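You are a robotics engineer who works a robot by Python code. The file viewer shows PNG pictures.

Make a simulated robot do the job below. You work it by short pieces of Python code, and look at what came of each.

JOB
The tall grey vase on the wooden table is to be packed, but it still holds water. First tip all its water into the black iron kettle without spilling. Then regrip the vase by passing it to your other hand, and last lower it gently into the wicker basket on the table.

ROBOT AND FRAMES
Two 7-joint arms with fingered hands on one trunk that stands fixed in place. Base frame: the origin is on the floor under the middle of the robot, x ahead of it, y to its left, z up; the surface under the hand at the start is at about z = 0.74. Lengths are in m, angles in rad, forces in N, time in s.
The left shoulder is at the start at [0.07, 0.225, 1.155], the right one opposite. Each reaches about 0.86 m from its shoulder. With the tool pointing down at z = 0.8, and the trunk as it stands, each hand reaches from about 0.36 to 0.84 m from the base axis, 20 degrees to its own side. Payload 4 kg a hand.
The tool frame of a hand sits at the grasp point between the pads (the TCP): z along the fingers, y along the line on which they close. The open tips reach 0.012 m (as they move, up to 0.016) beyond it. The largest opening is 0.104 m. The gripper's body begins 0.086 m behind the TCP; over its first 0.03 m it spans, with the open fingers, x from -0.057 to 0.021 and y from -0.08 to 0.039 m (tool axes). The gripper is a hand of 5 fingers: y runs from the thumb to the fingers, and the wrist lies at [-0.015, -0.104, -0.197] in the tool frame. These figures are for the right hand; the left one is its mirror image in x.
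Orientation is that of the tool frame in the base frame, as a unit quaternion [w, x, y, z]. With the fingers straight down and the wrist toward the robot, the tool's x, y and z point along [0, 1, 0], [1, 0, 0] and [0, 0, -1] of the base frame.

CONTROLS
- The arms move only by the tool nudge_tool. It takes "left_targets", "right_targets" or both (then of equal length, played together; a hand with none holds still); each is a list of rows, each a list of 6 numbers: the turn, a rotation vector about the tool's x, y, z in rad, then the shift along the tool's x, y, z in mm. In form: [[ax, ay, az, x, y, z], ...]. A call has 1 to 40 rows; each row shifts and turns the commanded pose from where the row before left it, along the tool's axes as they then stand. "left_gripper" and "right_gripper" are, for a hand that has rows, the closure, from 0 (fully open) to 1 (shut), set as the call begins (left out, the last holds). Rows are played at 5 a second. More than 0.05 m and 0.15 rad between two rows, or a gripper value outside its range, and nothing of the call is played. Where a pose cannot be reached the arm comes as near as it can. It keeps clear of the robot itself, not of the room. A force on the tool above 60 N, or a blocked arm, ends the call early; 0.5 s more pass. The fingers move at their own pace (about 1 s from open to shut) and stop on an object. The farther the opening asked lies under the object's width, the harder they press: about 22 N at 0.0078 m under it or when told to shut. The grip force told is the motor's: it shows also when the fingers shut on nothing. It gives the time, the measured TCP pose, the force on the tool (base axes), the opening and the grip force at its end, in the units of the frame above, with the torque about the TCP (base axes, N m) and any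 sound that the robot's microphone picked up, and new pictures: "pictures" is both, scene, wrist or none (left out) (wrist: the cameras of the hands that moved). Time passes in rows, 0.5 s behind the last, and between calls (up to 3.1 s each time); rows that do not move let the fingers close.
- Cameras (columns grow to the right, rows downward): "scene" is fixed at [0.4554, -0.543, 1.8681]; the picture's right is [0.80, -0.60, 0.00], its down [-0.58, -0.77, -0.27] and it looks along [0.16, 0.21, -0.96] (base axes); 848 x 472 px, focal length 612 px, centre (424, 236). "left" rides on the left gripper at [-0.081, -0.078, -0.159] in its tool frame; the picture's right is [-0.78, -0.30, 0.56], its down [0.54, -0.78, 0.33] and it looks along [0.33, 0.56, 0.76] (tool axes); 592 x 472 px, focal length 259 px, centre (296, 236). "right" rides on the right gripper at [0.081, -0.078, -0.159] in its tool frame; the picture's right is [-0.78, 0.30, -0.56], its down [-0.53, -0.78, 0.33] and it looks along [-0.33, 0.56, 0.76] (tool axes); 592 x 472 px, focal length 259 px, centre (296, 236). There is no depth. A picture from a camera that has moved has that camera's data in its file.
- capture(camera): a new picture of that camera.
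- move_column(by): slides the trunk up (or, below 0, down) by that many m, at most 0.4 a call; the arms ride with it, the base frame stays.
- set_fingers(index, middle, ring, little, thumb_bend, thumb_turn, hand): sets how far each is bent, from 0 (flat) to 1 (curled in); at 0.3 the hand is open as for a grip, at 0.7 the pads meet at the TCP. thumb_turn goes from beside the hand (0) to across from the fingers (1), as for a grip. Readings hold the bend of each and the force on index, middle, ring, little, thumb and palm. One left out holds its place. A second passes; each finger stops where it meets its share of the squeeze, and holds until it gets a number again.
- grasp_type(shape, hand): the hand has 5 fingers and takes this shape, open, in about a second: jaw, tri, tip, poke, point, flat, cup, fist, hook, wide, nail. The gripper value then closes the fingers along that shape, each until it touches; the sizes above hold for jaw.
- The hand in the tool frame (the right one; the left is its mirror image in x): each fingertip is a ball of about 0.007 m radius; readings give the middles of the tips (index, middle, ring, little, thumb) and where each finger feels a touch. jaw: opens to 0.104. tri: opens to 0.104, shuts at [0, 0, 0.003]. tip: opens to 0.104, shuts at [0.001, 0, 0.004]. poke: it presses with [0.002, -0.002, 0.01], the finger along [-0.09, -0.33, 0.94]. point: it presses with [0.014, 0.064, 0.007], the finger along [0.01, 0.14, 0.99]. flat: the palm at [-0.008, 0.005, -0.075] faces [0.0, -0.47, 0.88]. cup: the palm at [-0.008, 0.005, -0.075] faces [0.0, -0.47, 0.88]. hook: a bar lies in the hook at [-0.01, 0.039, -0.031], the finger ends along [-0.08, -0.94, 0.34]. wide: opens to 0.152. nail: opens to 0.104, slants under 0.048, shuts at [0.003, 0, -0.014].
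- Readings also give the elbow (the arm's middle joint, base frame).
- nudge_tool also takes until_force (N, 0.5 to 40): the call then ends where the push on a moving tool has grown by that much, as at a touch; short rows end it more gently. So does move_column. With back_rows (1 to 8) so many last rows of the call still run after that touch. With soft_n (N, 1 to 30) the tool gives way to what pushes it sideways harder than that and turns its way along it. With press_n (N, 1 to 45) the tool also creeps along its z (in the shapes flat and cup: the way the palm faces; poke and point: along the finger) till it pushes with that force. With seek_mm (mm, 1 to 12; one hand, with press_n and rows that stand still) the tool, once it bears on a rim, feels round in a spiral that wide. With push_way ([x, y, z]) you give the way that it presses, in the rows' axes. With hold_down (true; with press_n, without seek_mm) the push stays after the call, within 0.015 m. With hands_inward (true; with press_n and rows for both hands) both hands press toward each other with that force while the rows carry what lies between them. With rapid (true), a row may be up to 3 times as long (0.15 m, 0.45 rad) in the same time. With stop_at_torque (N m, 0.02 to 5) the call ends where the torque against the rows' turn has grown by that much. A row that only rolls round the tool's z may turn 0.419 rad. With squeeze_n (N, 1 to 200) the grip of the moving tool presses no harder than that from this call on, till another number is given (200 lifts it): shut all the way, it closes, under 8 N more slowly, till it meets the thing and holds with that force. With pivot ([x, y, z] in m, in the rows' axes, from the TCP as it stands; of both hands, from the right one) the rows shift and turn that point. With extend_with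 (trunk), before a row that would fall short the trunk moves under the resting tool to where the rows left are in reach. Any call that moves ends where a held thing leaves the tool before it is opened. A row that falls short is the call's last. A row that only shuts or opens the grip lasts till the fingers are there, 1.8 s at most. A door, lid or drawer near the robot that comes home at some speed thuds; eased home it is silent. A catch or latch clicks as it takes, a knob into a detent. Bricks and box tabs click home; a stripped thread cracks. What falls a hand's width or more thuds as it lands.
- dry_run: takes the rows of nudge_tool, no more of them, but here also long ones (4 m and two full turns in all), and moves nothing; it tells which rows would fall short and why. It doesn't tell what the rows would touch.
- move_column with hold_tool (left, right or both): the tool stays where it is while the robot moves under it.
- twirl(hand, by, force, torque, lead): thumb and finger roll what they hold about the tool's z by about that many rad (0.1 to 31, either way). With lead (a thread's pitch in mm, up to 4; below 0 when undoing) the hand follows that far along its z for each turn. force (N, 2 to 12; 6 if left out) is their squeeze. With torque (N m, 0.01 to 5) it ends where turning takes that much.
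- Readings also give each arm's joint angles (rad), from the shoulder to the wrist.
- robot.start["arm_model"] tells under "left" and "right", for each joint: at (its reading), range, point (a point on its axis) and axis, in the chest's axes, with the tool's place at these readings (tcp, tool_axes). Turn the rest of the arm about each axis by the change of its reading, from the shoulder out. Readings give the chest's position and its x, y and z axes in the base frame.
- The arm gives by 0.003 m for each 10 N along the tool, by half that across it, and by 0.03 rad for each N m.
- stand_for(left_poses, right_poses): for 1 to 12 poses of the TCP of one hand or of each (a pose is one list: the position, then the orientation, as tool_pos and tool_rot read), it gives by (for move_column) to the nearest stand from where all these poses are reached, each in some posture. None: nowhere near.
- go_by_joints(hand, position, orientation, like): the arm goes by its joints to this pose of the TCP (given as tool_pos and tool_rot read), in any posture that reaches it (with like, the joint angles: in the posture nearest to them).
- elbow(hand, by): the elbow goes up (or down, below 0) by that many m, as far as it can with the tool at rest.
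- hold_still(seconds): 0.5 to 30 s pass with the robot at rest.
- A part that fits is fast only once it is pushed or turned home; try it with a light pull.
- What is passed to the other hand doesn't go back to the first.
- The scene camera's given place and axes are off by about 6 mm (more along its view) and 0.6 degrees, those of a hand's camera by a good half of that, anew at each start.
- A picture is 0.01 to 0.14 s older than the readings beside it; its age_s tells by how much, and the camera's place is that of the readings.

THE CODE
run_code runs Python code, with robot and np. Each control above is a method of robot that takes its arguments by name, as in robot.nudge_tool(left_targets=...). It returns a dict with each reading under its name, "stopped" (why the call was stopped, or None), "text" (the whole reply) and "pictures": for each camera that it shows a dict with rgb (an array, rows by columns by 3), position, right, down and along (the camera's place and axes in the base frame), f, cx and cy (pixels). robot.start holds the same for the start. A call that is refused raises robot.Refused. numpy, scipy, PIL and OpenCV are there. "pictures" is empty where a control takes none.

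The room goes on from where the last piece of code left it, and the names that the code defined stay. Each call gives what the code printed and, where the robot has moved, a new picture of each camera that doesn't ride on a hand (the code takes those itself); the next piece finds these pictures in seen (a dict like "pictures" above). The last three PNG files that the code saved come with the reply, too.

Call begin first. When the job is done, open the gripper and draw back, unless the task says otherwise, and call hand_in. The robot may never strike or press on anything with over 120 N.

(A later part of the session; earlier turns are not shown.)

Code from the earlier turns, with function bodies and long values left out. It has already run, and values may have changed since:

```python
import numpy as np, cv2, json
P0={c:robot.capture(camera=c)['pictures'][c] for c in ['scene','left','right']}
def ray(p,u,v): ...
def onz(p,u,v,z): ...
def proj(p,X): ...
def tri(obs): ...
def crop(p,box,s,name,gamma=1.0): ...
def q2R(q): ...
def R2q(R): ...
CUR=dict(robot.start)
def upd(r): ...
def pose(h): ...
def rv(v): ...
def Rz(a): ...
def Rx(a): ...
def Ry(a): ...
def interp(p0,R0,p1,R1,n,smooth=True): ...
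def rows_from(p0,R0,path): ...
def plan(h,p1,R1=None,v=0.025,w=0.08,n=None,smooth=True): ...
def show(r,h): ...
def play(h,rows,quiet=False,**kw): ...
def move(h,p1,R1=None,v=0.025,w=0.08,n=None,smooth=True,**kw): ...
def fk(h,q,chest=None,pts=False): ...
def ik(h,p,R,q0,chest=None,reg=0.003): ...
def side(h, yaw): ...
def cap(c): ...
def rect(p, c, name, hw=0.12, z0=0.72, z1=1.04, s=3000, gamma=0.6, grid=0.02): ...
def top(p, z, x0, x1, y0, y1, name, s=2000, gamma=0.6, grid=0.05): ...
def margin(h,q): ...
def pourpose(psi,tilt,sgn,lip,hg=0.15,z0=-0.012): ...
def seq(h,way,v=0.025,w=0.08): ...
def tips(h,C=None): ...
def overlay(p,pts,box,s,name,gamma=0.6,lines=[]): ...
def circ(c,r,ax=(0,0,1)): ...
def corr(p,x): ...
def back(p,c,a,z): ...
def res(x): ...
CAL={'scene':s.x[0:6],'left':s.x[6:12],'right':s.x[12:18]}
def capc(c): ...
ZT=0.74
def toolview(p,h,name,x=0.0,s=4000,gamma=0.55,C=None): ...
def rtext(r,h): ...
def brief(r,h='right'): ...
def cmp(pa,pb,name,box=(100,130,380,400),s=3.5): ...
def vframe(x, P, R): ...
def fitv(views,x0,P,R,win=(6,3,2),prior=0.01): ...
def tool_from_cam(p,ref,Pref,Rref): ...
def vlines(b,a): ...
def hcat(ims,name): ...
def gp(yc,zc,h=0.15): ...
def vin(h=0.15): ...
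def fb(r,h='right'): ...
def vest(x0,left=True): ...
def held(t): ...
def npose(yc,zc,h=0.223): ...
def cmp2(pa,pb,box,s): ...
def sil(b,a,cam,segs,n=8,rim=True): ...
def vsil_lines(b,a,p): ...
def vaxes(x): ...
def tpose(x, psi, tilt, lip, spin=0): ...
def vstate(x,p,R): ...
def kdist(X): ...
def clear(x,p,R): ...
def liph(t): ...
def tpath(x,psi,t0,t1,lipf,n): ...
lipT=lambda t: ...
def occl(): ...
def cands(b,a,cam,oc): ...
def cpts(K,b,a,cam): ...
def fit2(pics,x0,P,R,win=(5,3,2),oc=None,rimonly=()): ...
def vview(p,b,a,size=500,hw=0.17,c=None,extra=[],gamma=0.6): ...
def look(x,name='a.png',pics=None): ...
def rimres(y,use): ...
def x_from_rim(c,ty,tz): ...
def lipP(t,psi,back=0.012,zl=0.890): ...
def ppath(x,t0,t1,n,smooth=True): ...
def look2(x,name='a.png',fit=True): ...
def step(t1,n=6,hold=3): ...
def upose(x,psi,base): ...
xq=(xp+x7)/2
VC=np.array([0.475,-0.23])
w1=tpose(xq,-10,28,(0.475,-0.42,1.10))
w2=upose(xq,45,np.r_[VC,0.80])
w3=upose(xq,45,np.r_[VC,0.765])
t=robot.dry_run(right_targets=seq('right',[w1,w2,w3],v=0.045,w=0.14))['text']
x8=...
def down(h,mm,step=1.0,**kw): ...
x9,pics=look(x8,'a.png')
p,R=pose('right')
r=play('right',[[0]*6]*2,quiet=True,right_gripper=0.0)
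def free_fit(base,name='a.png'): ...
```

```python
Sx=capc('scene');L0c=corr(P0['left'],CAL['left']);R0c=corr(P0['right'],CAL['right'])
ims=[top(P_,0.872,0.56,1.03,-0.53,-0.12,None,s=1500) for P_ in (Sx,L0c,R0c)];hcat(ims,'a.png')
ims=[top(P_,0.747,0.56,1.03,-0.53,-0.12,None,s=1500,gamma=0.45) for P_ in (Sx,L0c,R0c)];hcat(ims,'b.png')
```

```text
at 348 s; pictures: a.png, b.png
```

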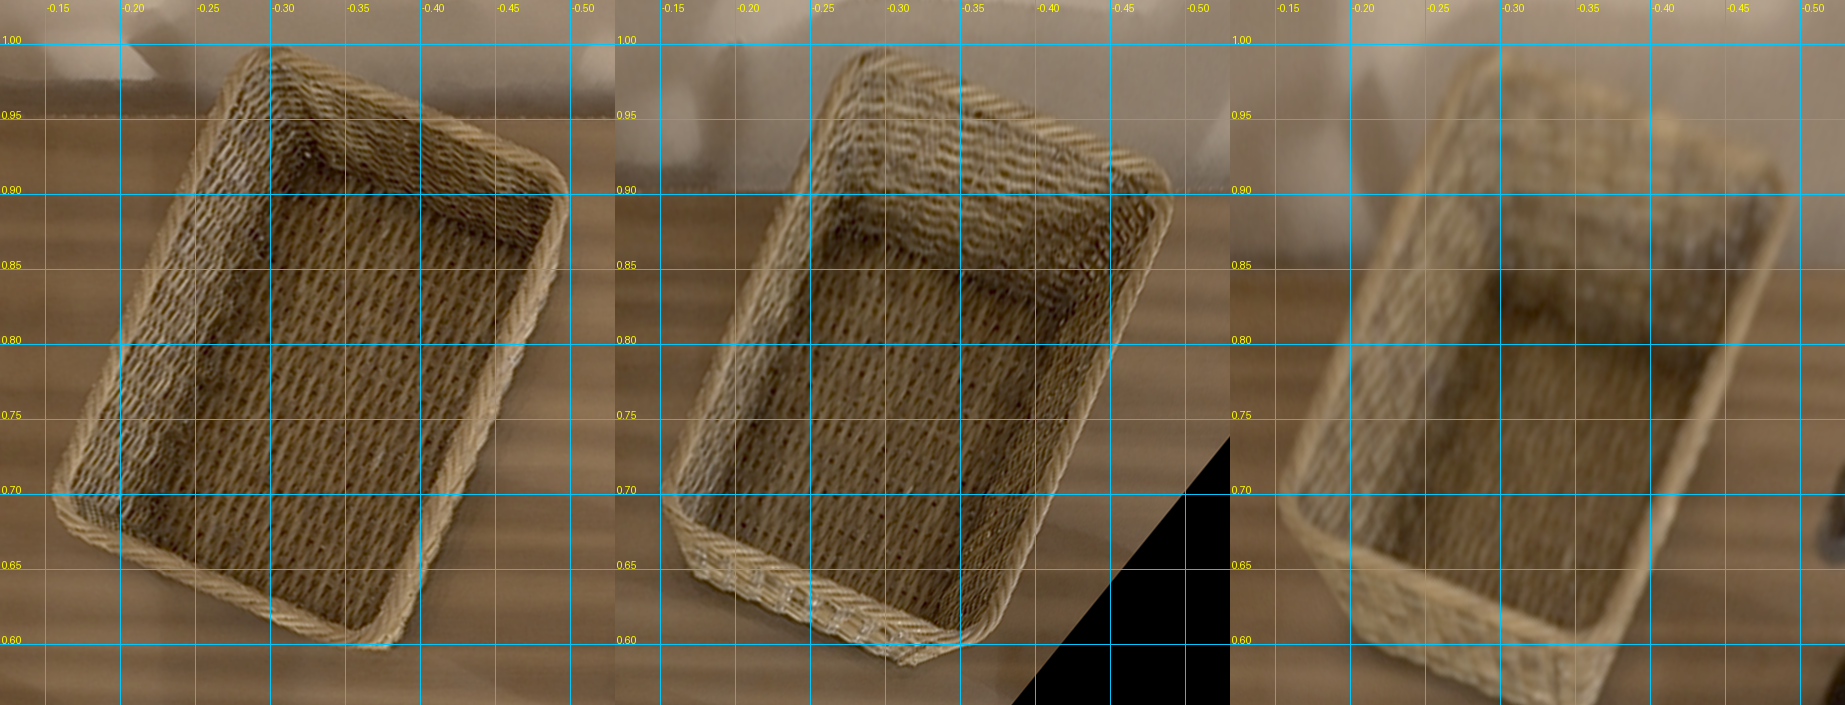

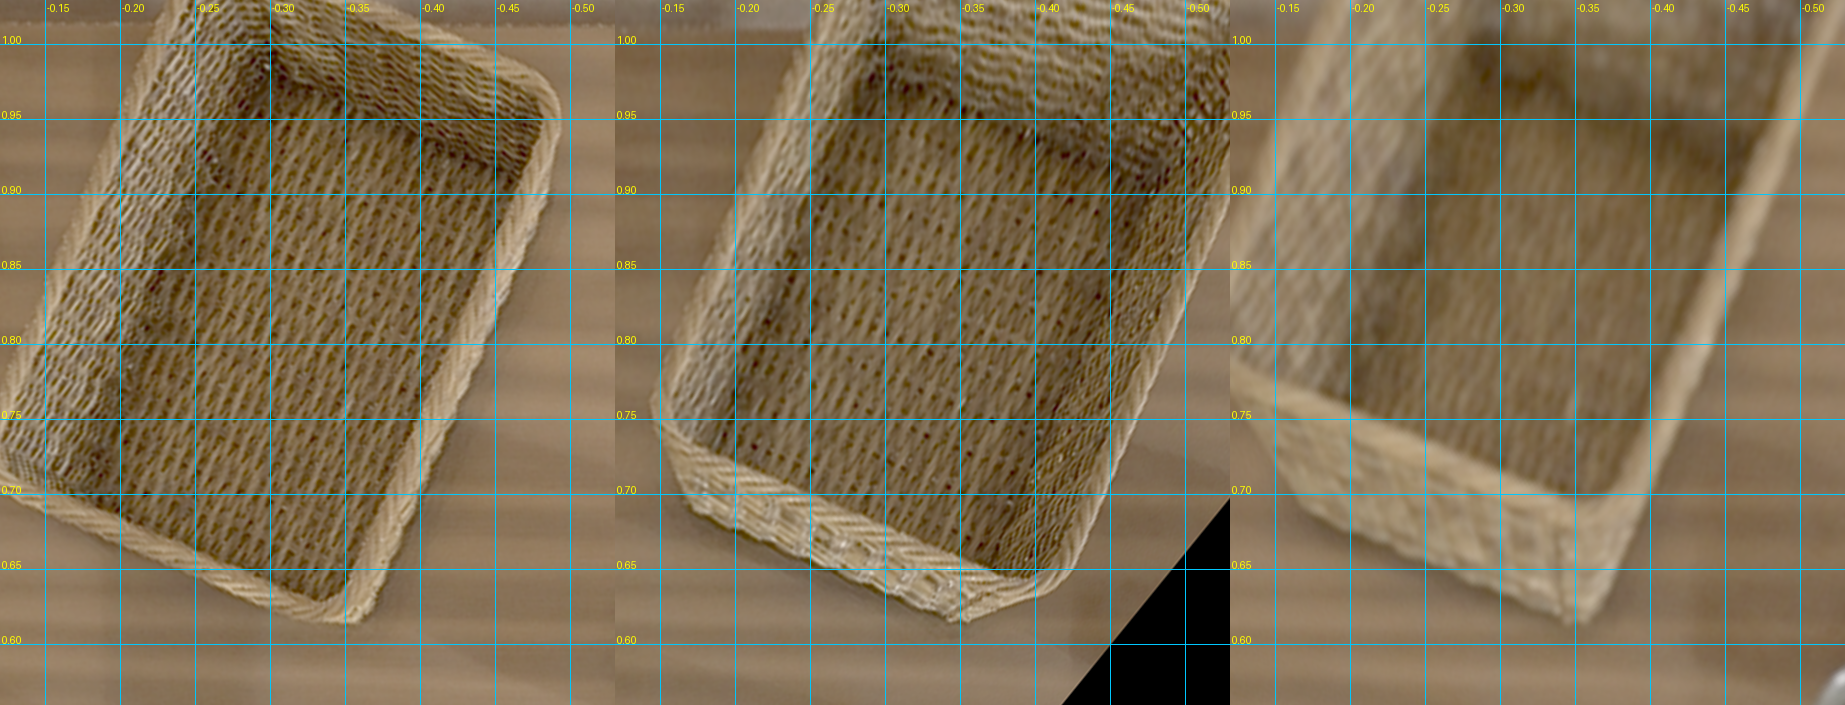

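```python
def bclear(c): 
    c=np.array(c[:2]);return round((c-[0.64,-0.30])@[0.925,-0.38]-0.063,4),round((c-[0.70,-0.177])@[-0.37,-0.93]-0.063,4)
for xy in [(0.733,-0.275),(0.738,-0.279),(0.745,-0.283)]:
  for zc in [-0.004,-0.012]:
    out=[]
    for psi in [-65,-70,-75,-80,-85]:
        R=side('left',psi);p_=np.r_[xy,0.975]-R[:,2]*zc
        q,e1,e2=ik('left',p_,R,[1.4,-0.3,-1.2,0.6,-0.1,-0.2,2.6],chest=np.array([0.001,0,0.98]));out.append((psi,round(e1*1000,1),round(q[1],2),round(q[3],2),round(q[6],2)))
    print(xy,bclear(xy),zc,[tuple(map(float,o)) for o in out])
R=side('left',-77);p_=np.r_[0.738,-0.279,0.975]+R[:,2]*0.004
print(robot.stand_for(left_poses=[list(map(float,p_))+R2q(R)])['text'])
```

```text
(0.733, -0.275) (np.float64(0.0135), np.float64(0.0159)) -0.004 [(-65.0, 0.0, -0.33, 0.75, 2.77), (-70.0, 0.0, -0.3, 0.74, 2.69), (-75.0, 0.0, -0.28, 0.7, 2.64), (-80.0, 0.0, -0.26, 0.64, 2.69), (-85.0, 0.1, -0.27, 0.54, 2.9)]
(0.733, -0.275) (np.float64(0.0135), np.float64(0.0159)) -0.012 [(-65.0, 0.0, -0.37, 0.67, 2.79), (-70.0, 0.0, -0.34, 0.66, 2.71), (-75.0, 0.0, -0.32, 0.63, 2.65), (-80.0, 0.0, -0.3, 0.57, 2.7), (-85.0, 0.1, -0.32, 0.46, 2.94)]
(0.738, -0.279) (np.float64(0.0197), np.float64(0.0178)) -0.004 [(-65.0, 0.0, -0.36, 0.68, 2.79), (-70.0, 0.0, -0.34, 0.67, 2.7), (-75.0, 0.0, -0.31, 0.63, 2.65), (-80.0, 0.0, -0.3, 0.56, 2.72), (-85.0, 0.1, -0.32, 0.43, 2.97)]
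(0.738, -0.279) (np.float64(0.0197), np.float64(0.0178)) -0.012 [(-65.0, 0.0, -0.4, 0.59, 2.85), (-70.0, 0.0, -0.38, 0.58, 2.72), (-75.0, 0.0, -0.36, 0.55, 2.65), (-80.0, 0.1, -0.34, 0.47, 2.75), (-85.0, 0.2, -0.39, 0.32, 3.0)]
(0.745, -0.283) (np.float64(0.0277), np.float64(0.0189)) -0.004 [(-65.0, 0.0, -0.4, 0.58, 2.84), (-70.0, 0.0, -0.38, 0.56, 2.72), (-75.0, 0.0, -0.36, 0.52, 2.65), (-80.0, 0.1, -0.36, 0.42, 2.8), (-85.0, 1.9, -0.4, 0.27, 3.0)]
(0.745, -0.283) (np.float64(0.0277), np.float64(0.0189)) -0.012 [(-65.0, 4.0, -0.4, 0.53, 3.0), (-70.0, 1.0, -0.4, 0.47, 3.0), (-75.0, 0.8, -0.4, 0.42, 2.85), (-80.0, 2.3, -0.4, 0.35, 2.84), (-85.0, 6.4, -0.4, 0.29, 3.0)]
by: None
at 348 s; pictures: scene
```

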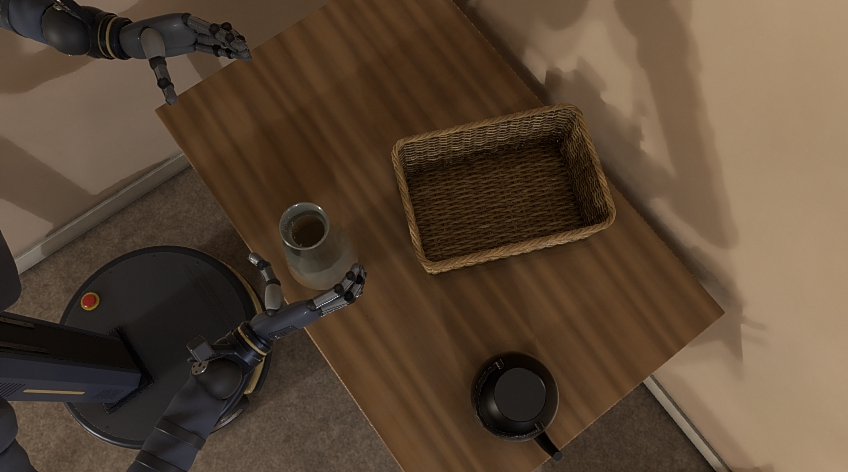

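```python
cz=CUR['chest position'][2]
for dz in [0.0,-0.06,0.05]:
  for psi in [-65,-75]:
    R=side('left',psi);pa=np.array([0.62,-0.18,cz+dz]);pb=np.r_[0.738,-0.279,cz+dz]+R[:,2]*0.004
    pth=interp(*pose('left'),pa,R,10,False)+interp(pa,R,pa+(pb-pa)*1.1,R,22,False)
    t=robot.dry_run(left_targets=rows_from(*pose('left'),pth))['text'].split('\n')[0];print(dz,psi,t)
print([ (i+11,(pa+(pb-pa)*1.1*(i+1)/22).round(3)[:2].tolist()) for i in range(12,22)])
```

```text
0.0 -65 left hand would fall short: row 31, 32 (row 31: the arm would meet the robot's body; short by 0.004 m and 0.0 rad; no clear posture reaches the last pose from here; with extend_with the robot looks for a place from which the rows are in reach)
0.0 -75 left hand would fall short: row 32 (row 32: the arm would meet the robot's body; short by 0.007 m and 0.0 rad; no clear posture reaches the last pose from here; with extend_with the robot looks for a place from which the rows are in reach)
-0.06 -65 left hand would fall short: row 30, 31, 32 (row 30: the arm would meet the robot's body; short by 0.005 m and 0.0 rad; no clear posture reaches the last pose from here; with extend_with the robot looks for a place from which the rows are in reach)
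-0.06 -75 left hand would fall short: row 31, 32 (row 31: the arm would meet the robot's body; short by 0.007 m and 0.0 rad; no clear posture reaches the last pose from here; with extend_with the robot looks for a place from which the rows are in reach)
0.05 -65 left hand would fall short: row 31, 32 (row 31: the arm would meet the robot's body; short by 0.004 m and 0.0 rad; no clear posture reaches the last pose from here; with extend_with the robot looks for a place from which the rows are in reach)
0.05 -75 left hand would fall short: row 32 (row 32: the arm would meet the robot's body; short by 0.006 m and 0.0 rad; no clear posture reaches the last pose from here; with extend_with the robot looks for a place from which the rows are in reach)
[(23, [0.697, -0.247]), (24, [0.703, -0.252]), (25, [0.709, -0.257]), (26, [0.715, -0.262]), (27, [0.721, -0.267]), (28, [0.727, -0.273]), (29, [0.733, -0.278]), (30, [0.739, -0.283]), (31, [0.745, -0.288]), (32, [0.751, -0.293])]
at 348 s; pictures: scene
```

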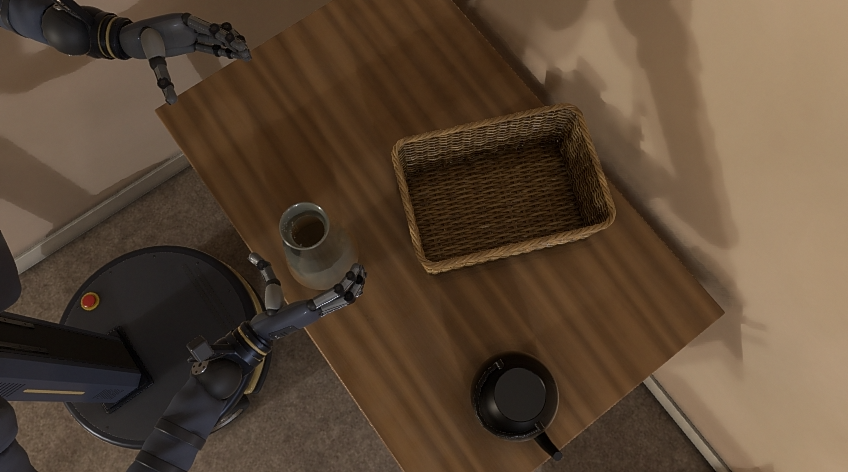

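```python
VC=np.array([0.4760,-0.2286]);HG=0.147
Rg=side('right',52)@Rz(-9)@Ry(-5)
def gp(yc,zc,h=HG): return np.r_[VC,ZT+h]-Rg@np.array([0,yc,zc])
rows=seq('right',[(gp(0.004,0.06,0.21),Rg),(gp(0.006,0.045),Rg),(gp(0.008,0.0),Rg)],v=0.012,w=0.05)
t=robot.dry_run(right_targets=rows)['text'];print(len(rows),t[:200])
if t.startswith('every'):
    r=play('right',rows);print(vin(HG))
    for zc in [-0.005,-0.009]:
        r=move('right',gp(0.008,zc),Rg,n=3,quiet=True);print(vin(HG),r['right_finger forces'],r.get('right_touch'))
        if max(r['right_finger forces'])>0.25: break
    for g_ in [0.10,0.14,0.175]:
        r=play('right',[[0]*6]*3,quiet=True,right_gripper=g_,squeeze_n=2);fb(r)
        if max(r['right_finger forces'])>0.3: break
    toolview(capc('scene'),'right','a.png',0.003)
```

```text
19 every row is in reach
right fingertips at the last pose, as now bent (base frame): [[0.524, -0.283, 0.906], [0.527, -0.286, 0.889], [0.526, -0.292, 0.874], [0.509, -0.308, 0.856], [0.395, -0.184, 0.87
t 351.6 stopped None | tool_pos=[0.4697, -0.2241, 0.8867] tool_rot=[-0.243, 0.637, 0.37, 0.631] contact_force=[0.8, 0.5, 0.3] wrist_torque=[0.0, -0.02, 0.0] opening=0.1519 grip_force=0.1 finger forces=[0.0, 0.0, 0.1, 0.0, 0.0, 0.0] joint angles=[-0.302, 0.773, -0.433, 1.827, 1.159, 0.471, 0.82] elbow=[0.0158, -0.4484, 0.9986]
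[-0.0009  0.0077  0.0004]
[-0.0009  0.0093 -0.0046] [0.0, 0.0, 0.0, 0.1, 0.0, 0.0] None
[ 0.0009  0.0069 -0.0097] [0.1, 0.0, 0.0, 0.1, 0.0, 0.0] None
t 355.2 open 0.1401 grip 0.1 bend [0.2, 0.21, 0.19, 0.09, 0.0, 1.0] ff [0.0, 0.1, 0.1, 0.0, 0.0, 0.0] F [0.16, 0.02, 0.09] T [0.01, 0.01, 0.01] 
   touch None 
t 356.4 open 0.1303 grip 0.0 bend [0.23, 0.23, 0.21, 0.13, 0.0, 1.0] ff [0.1, 0.0, 0.0, 0.0, 0.0, 0.0] F [-0.09, -0.08, -0.14] T [-0.03, -0.06, -0.01] 
   touch None 
t 357.6 open 0.1262 grip 0.0 bend [0.25, 0.24, 0.24, 0.16, 0.0, 1.0] ff [0.3, 0.1, 0.0, 0.1, 0.0, 0.1] F [0.13, -0.71, 0.14] T [-0.03, 0.01, 0.0] 
   touch None
at 358 s; pictures: scene, a.png
```

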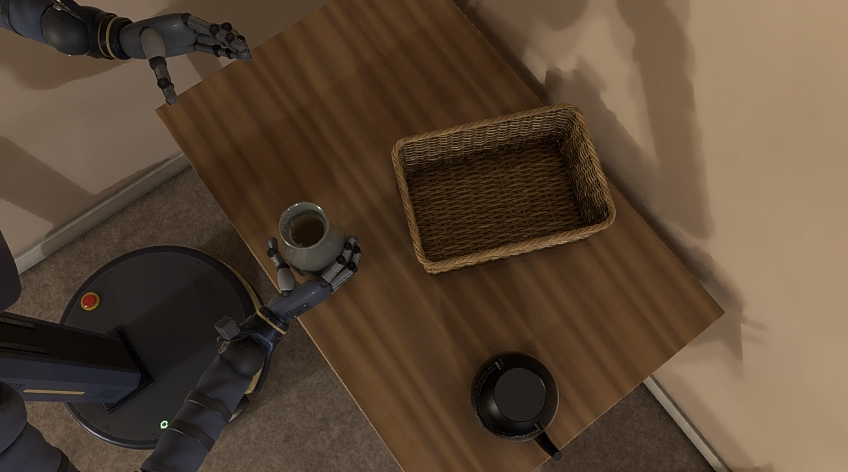

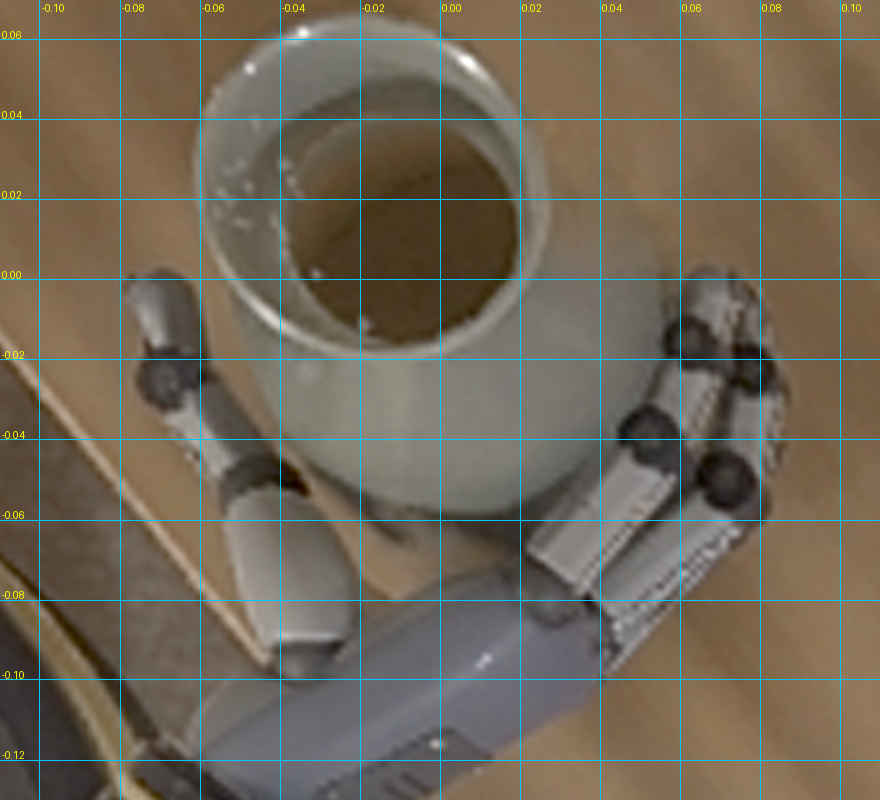

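```python
r=upd(robot.set_fingers(hand='right',thumb_bend=0.3));fb(r)
r=upd(robot.set_fingers(hand='right',middle=0.6,ring=0.6));fb(r)
r=play('right',[[0]*6],quiet=True,squeeze_n=8)
r=upd(robot.set_fingers(hand='right',middle=0.6,ring=0.6,thumb_bend=0.6));fb(r)
r=play('right',[[0]*6],quiet=True,squeeze_n=200)
r=upd(robot.set_fingers(hand='right',middle=0.6,ring=0.6,thumb_bend=0.6));fb(r)
r=upd(robot.hold_still(seconds=1));fb(r)
p,R=pose('right');ax=R.T@[0,0,1];xb=np.r_[vin(0.15),ax[1]/ax[0],ax[2]/ax[0]]
def look3(x,h='right',name='a.png'):
    p,R=pose(h);S_,L_,R_=capc('scene'),capc('left'),capc('right')
    x,e=fit2([S_,L_,R_],x,p,R);b,a=vframe(x,p,R);print('x',x,'res',round(e,2),'base',b,'axis',a,'neck',b+a*0.22)
    hcat([vview(R_,b,a),vview(L_,b,a),vview(S_,b,a)],name);return x,(S_,L_,R_)
xb,pics=look3(xb)
```

```text
t 358.9 open 0.1153 grip 0.1 bend [0.25, 0.24, 0.23, 0.16, 0.05, 1.0] ff [0.2, 0.0, 0.1, 0.3, 0.0, 0.0] F [0.18, -0.75, 0.19] T [-0.03, 0.0, 0.03] 
   touch [None, None, None, [-0.0453, 0.046, -0.0412], None] 
t 360.1 open 0.1109 grip 1.9 bend [0.25, 0.27, 0.27, 0.16, 0.19, 1.0] ff [0.3, 0.3, 0.1, 0.8, 2.4, 0.0] F [-0.87, -0.02, 0.43] T [0.02, 0.04, 0.02] 
   touch [None, [-0.0115, 0.0582, -0.0012], None, [-0.043, 0.0494, -0.0406], [-0.0061, -0.05, 0.0001]] 
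t 361.7 open 0.1122 grip 5.9 bend [0.25, 0.29, 0.29, 0.16, 0.38, 0.99] ff [0.0, 2.7, 3.5, 0.0, 5.5, 0.0] F [0.19, -0.96, 0.83] T [-0.05, -0.03, -0.03] 
   touch [None, [-0.0119, 0.0561, 0.0002], [-0.0292, 0.0562, -0.0001], None, [-0.004, -0.051, -0.0205]] 
t 362.9 open 0.1124 grip 10.8 bend [0.25, 0.3, 0.3, 0.16, 0.38, 0.98] ff [0.1, 5.4, 6.5, 0.0, 10.0, 0.1] F [-0.04, -1.45, -0.13] T [-0.06, -0.13, -0.05] 
   touch [None, [-0.0104, 0.055, 0.0012], [-0.0285, 0.0548, -0.0009], None, [-0.0031, -0.0508, -0.0188]] 
t 363.9 open 0.1124 grip 11.3 bend [0.25, 0.3, 0.3, 0.16, 0.38, 0.99] ff [0.0, 5.3, 6.5, 0.0, 10.0, 0.0] F [0.67, -1.88, 0.07] T [-0.07, -0.14, -0.06] 
   touch [None, [-0.0102, 0.0548, 0.0011], [-0.0295, 0.0554, -0.0016], None, [-0.003, -0.0503, -0.0184]] 
x [ 0.0073  0.0055 -0.0076  0.1637 -0.084 ] res 0.56 base [ 0.4752 -0.2252  0.7419] axis [0.0019 0.0018 1.    ] neck [ 0.4756 -0.2248  0.9619]
at 364 s; pictures: scene, a.png
```

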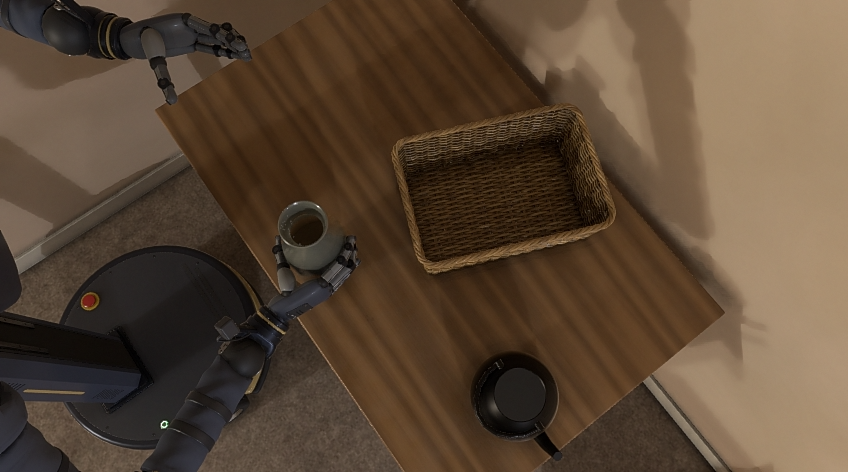

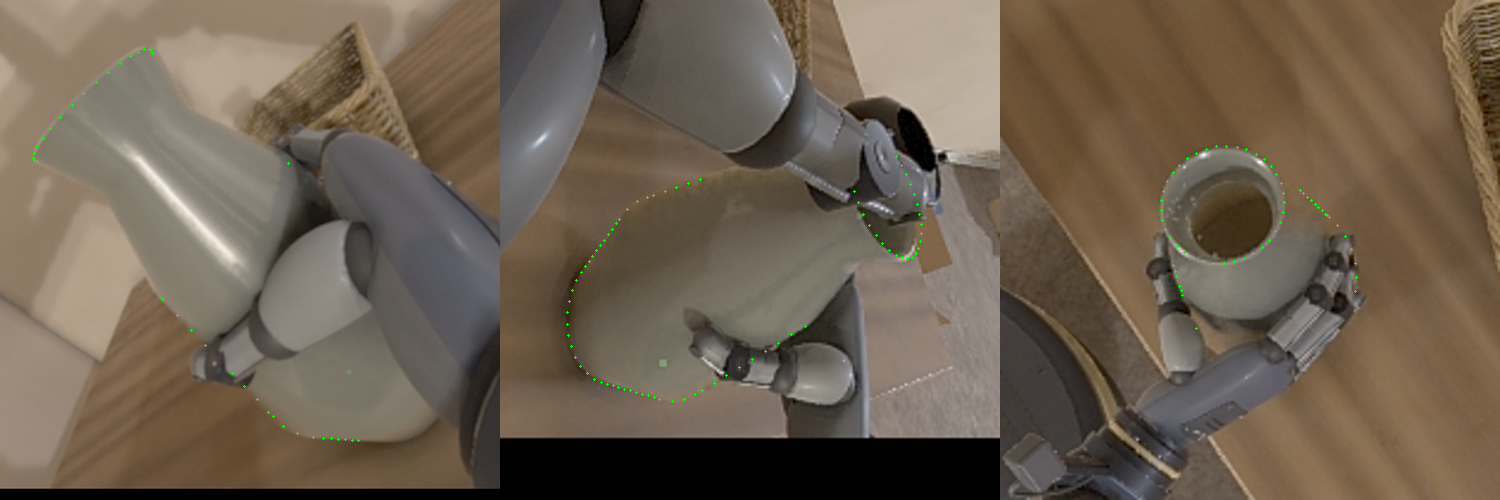

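```python
p,R=pose('right');r=move('right',p+[0,0.002,0.012],R,n=8,quiet=True)
r=upd(robot.hold_still(seconds=1));fb(r);xb,pics=look3(xb,name='b.png');Ra=pics[2]
r=upd(robot.grasp_type(shape='jaw',hand='left'))
Rl=side('left',-88)
r=move('left',np.r_[VC,ZT+0.08+0.226]-Rl[:,2]*0.12,Rl,quiet=True);show(r,'left');fb(r)
xb,pics=look3(xb,name='a.png');cmp(Ra,pics[2],'c.png')
```

```text
t 366.8 open 0.1125 grip 10.9 bend [0.25, 0.3, 0.3, 0.16, 0.38, 0.99] ff [0.0, 4.8, 6.3, 0.1, 10.6, 0.0] F [-0.04, -0.15, -5.64] T [0.06, 0.0, 0.0] 
   touch [None, [-0.0118, 0.0547, 0.0004], [-0.0284, 0.0543, -0.0015], None, [-0.0036, -0.0509, -0.0188]] 
x [ 0.0058  0.0061 -0.008   0.163  -0.0582] res 0.46 base [ 0.4732 -0.2258  0.7524] axis [0.0174 0.0189 0.9997] neck [ 0.477  -0.2216  0.9724]
t 370.1 stopped None | tool_pos=[0.4721, -0.1101, 1.045] tool_rot=[0.509, 0.49, 0.51, -0.49] contact_force=[-0.4, -0.7, -0.4] wrist_torque=[-0.05, -0.02, 0.03] opening=0.096 grip_force=0.1 finger forces=[0.1, 0.0, 0.1, 0.0, 0.0, 0.0] joint angles=[0.499, 0.466, -1.044, 1.99, -0.188, -0.346, 2.409] elbow=[0.2207, 0.3556, 0.9711]
t 370.1 open 0.1125 grip 10.9 bend [0.25, 0.3, 0.3, 0.16, 0.38, 0.99] ff [0.1, 4.9, 6.3, 0.0, 10.5, 0.0] F [0.1, -1.0, -5.9] T [0.06, -0.03, 0.04] 
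   touch [None, [-0.0112, 0.0549, 0.002], [-0.029, 0.0554, -0.0009], None, [-0.004, -0.0508, -0.019]] 
x [ 0.0057  0.0062 -0.0079  0.1613 -0.0553] res 0.59 base [ 0.4728 -0.2263  0.7523] axis [0.0211 0.0221 0.9995] neck [ 0.4775 -0.2214  0.9722]
at 372 s; pictures: scene, b.png, a.png, c.png
```

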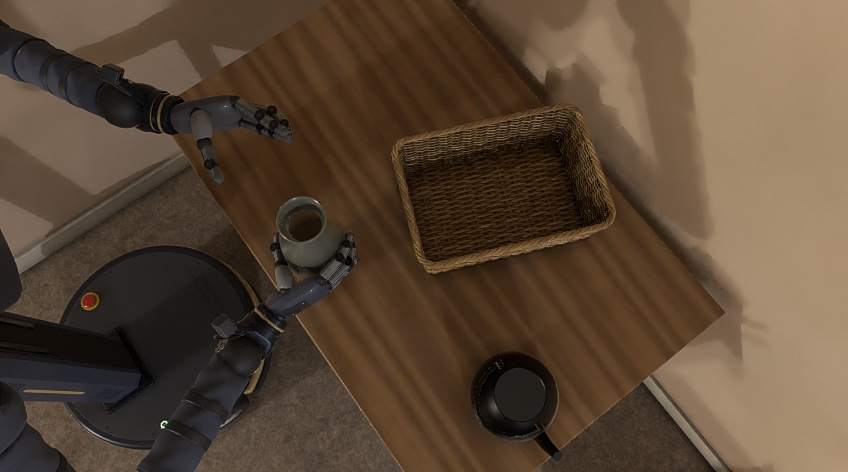

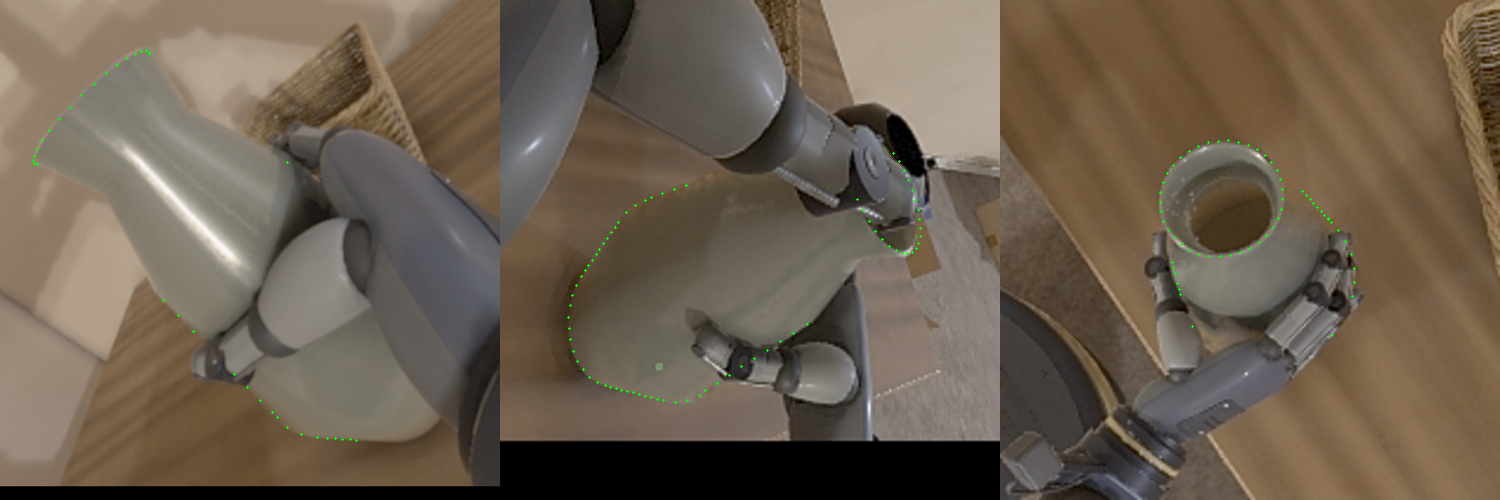

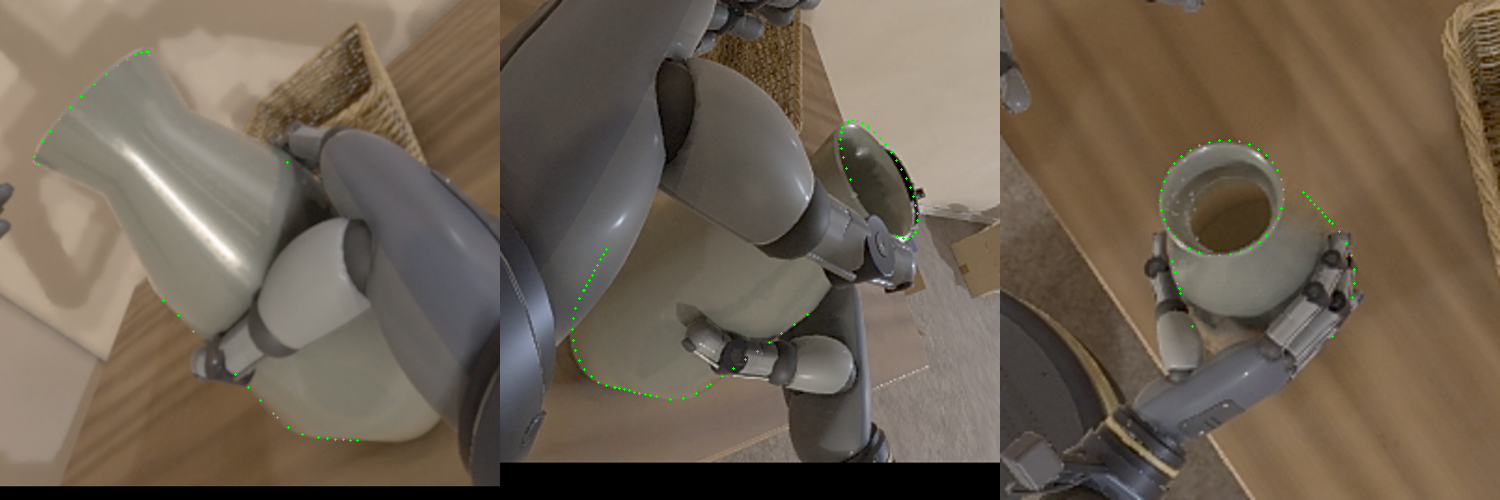

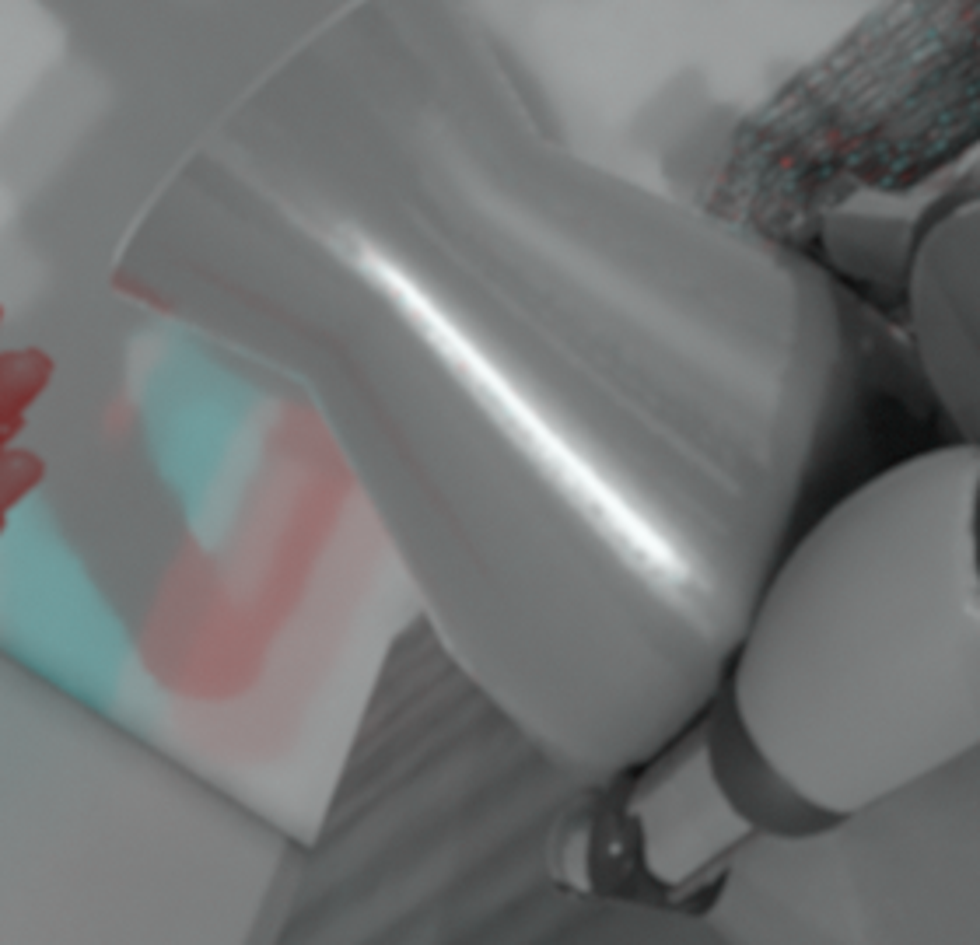

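```python
p,R=pose('right');r=move('right',p+[0,0,0.07],R,v=0.009,quiet=True);fb(r)
r=play('left',[[0]*6]*3,quiet=True,left_gripper=0.0,squeeze_n=200)
xb,pics=look3(xb,name='b.png');b,a=vframe(xb,*pose('right'))
Rl=side('left',-88)@Rz(5)@Ry(2)
N=b+a*0.225
def lp(yc,zc): return N-Rl@np.array([0,yc,zc])
r=move('left',lp(0,0.07),Rl,v=0.015,quiet=True)
r=move('left',lp(0,0.015),Rl,v=0.008,quiet=True);fb(r,'left');fb(r)
Sx=capc('scene');toolview(Sx,'left','a.png',-0.003);_=crop(capc('right'),(0,0,592,472),2,'c.png',0.7)
```

```text
t 376.9 open 0.1125 grip 10.7 bend [0.25, 0.3, 0.3, 0.16, 0.38, 0.99] ff [0.0, 4.6, 6.2, 0.1, 10.5, 0.0] F [0.1, 0.5, -5.7] T [0.06, -0.03, 0.0] 
   touch [None, [-0.0125, 0.0553, 0.0002], [-0.0293, 0.0556, -0.001], None, [-0.004, -0.0511, -0.0193]] 
x [ 0.0043  0.005  -0.0065  0.1599 -0.0671] res 0.56 base [ 0.4744 -0.225   0.8219] axis [0.0129 0.0139 0.9998] neck [ 0.4773 -0.2219  1.0418]
t 385.2 open 0.096 grip 0.1 bend [0.31, 0.3, 0.3, 0.31, 0.35, 0.97] ff [0.1, 0.1, 0.1, 0.0, 0.0, 0.0] F [-0.1, 0.3, -0.8] T [-0.01, 0.01, 0.01] 
   touch None 
t 385.2 open 0.1125 grip 10.4 bend [0.25, 0.3, 0.3, 0.16, 0.38, 0.99] ff [0.1, 4.8, 6.2, 0.1, 10.4, 0.0] F [-0.8, 0.5, -6.3] T [0.06, -0.01, 0.01] 
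   touch [None, [-0.0117, 0.055, 0.0017], [-0.0292, 0.0553, -0.0018], None, [-0.0042, -0.0514, -0.0187]]
at 387 s; pictures: scene, b.png, a.png, c.png
```

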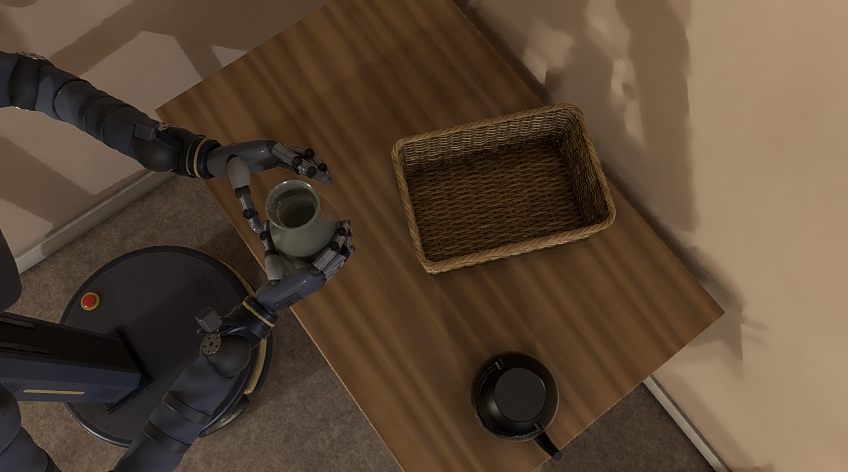

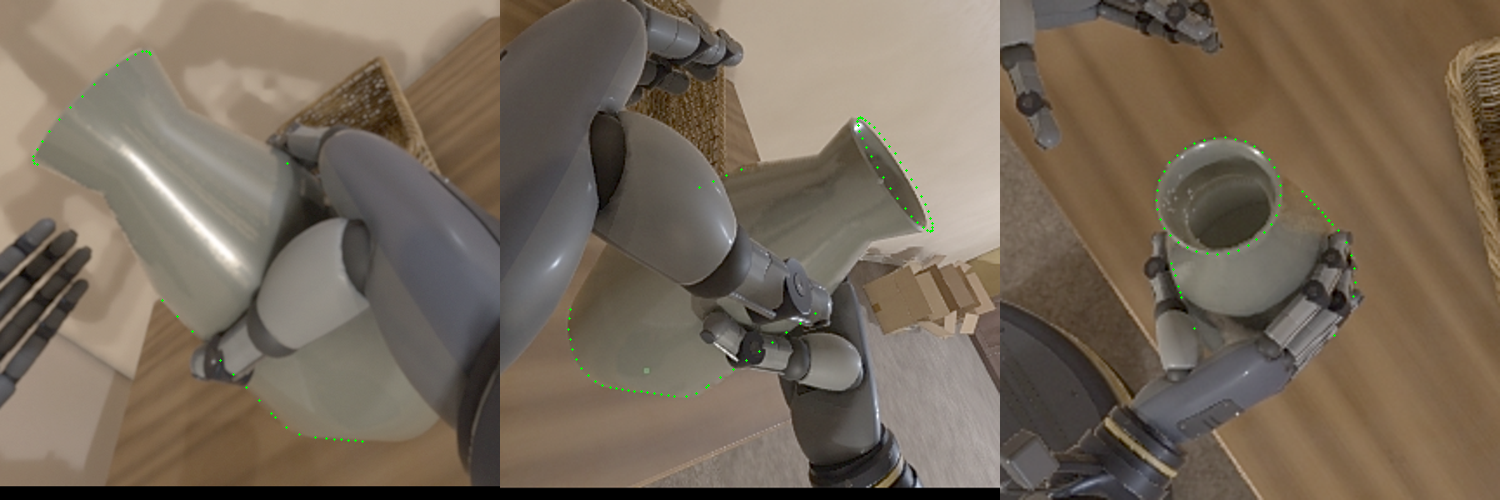

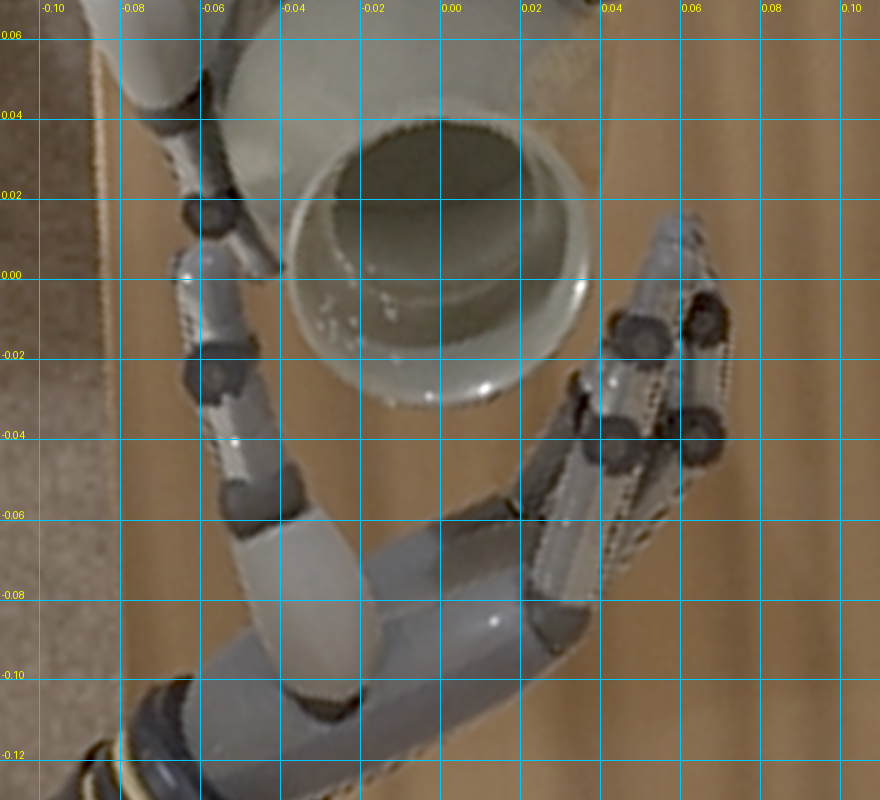

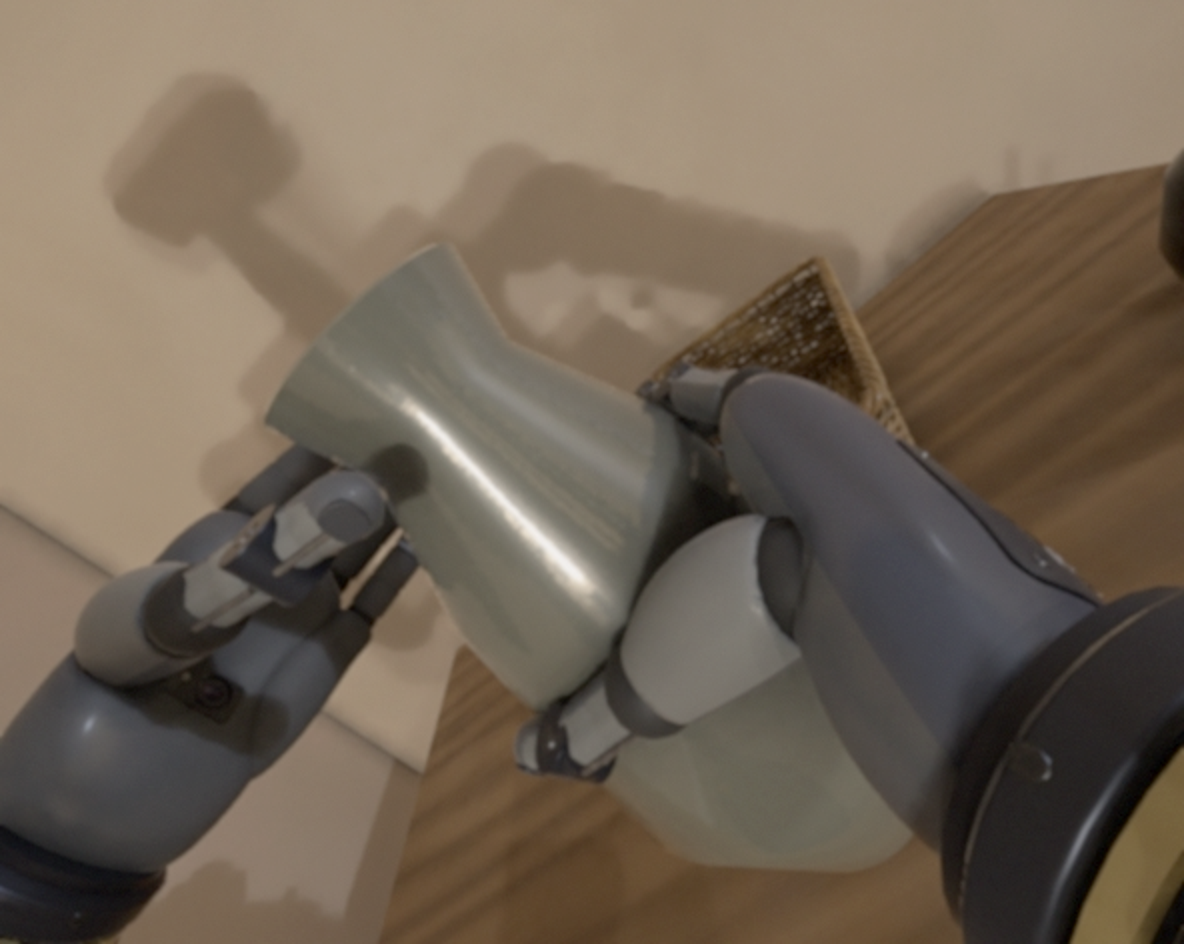

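```python
r=move('left',lp(-0.001,-0.012),Rl,v=0.006,quiet=True);fb(r,'left');pl,Rl_=pose('left');print(Rl_.T@(N-pl))
r=play('left',[[0]*6]*10,quiet=True,left_gripper=1.0,squeeze_n=3);fb(r,'left');fb(r)
r=play('left',[[0]*6]*6,quiet=True,left_gripper=1.0,squeeze_n=9);fb(r,'left');fb(r)
Sx=capc('scene');toolview(Sx,'left','a.png',-0.003);_=crop(capc('right'),(0,0,592,472),2,'c.png',0.7)
```

```text
t 391.0 open 0.096 grip 0.2 bend [0.31, 0.3, 0.3, 0.31, 0.35, 0.97] ff [0.0, 0.0, 0.1, 0.0, 0.1, 0.0] F [-0.4, 0.3, 0.1] T [0.03, 0.02, -0.01] 
   touch None 
[-0.0008 -0.0009 -0.0092]
t 394.6 open 0.0549 grip 2.9 bend [0.48, 0.51, 0.47, 0.43, 0.48, 1.0] ff [1.2, 1.2, 0.8, 0.5, 2.2, 0.0] F [0.61, 0.08, 0.47] T [0.02, -0.06, 0.0] 
   touch [[-0.0083, 0.0309, 0.0021], [0.0132, 0.0259, 0.0031], [0.0295, 0.0315, -0.0013], [0.0451, 0.0333, -0.0256], [0.0009, -0.0297, -0.0001]] 
t 394.6 open 0.113 grip 10.8 bend [0.25, 0.3, 0.3, 0.16, 0.38, 0.99] ff [0.0, 4.5, 5.9, 0.1, 11.0, 0.1] F [-0.68, -0.13, -6.21] T [0.0, -0.03, 0.0] 
   touch [None, [-0.012, 0.0542, 0.0012], [-0.0285, 0.0551, -0.0006], None, [-0.0036, -0.0509, -0.0201]] 
t 395.9 open 0.0525 grip 8.6 bend [0.49, 0.52, 0.48, 0.45, 0.49, 1.0] ff [4.5, 2.7, 1.5, 1.4, 8.6, 0.0] F [1.22, -0.26, 0.65] T [0.0, -0.09, 0.03] 
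   touch [[-0.008, 0.0301, 0.0033], [0.0124, 0.026, 0.0029], [0.0289, 0.0314, -0.0012], [0.0444, 0.0333, -0.0262], [-0.0009, -0.0301, 0.0018]] 
t 395.9 open 0.113 grip 11.0 bend [0.25, 0.3, 0.3, 0.16, 0.38, 0.99] ff [0.0, 4.4, 5.9, 0.0, 11.1, 0.0] F [-1.21, -0.03, -6.22] T [0.04, -0.03, 0.01] 
   touch [None, [-0.0124, 0.0552, 0.0007], [-0.0295, 0.0555, -0.0014], None, [-0.0039, -0.0512, -0.0203]]
at 396 s; pictures: scene, a.png, c.png
```

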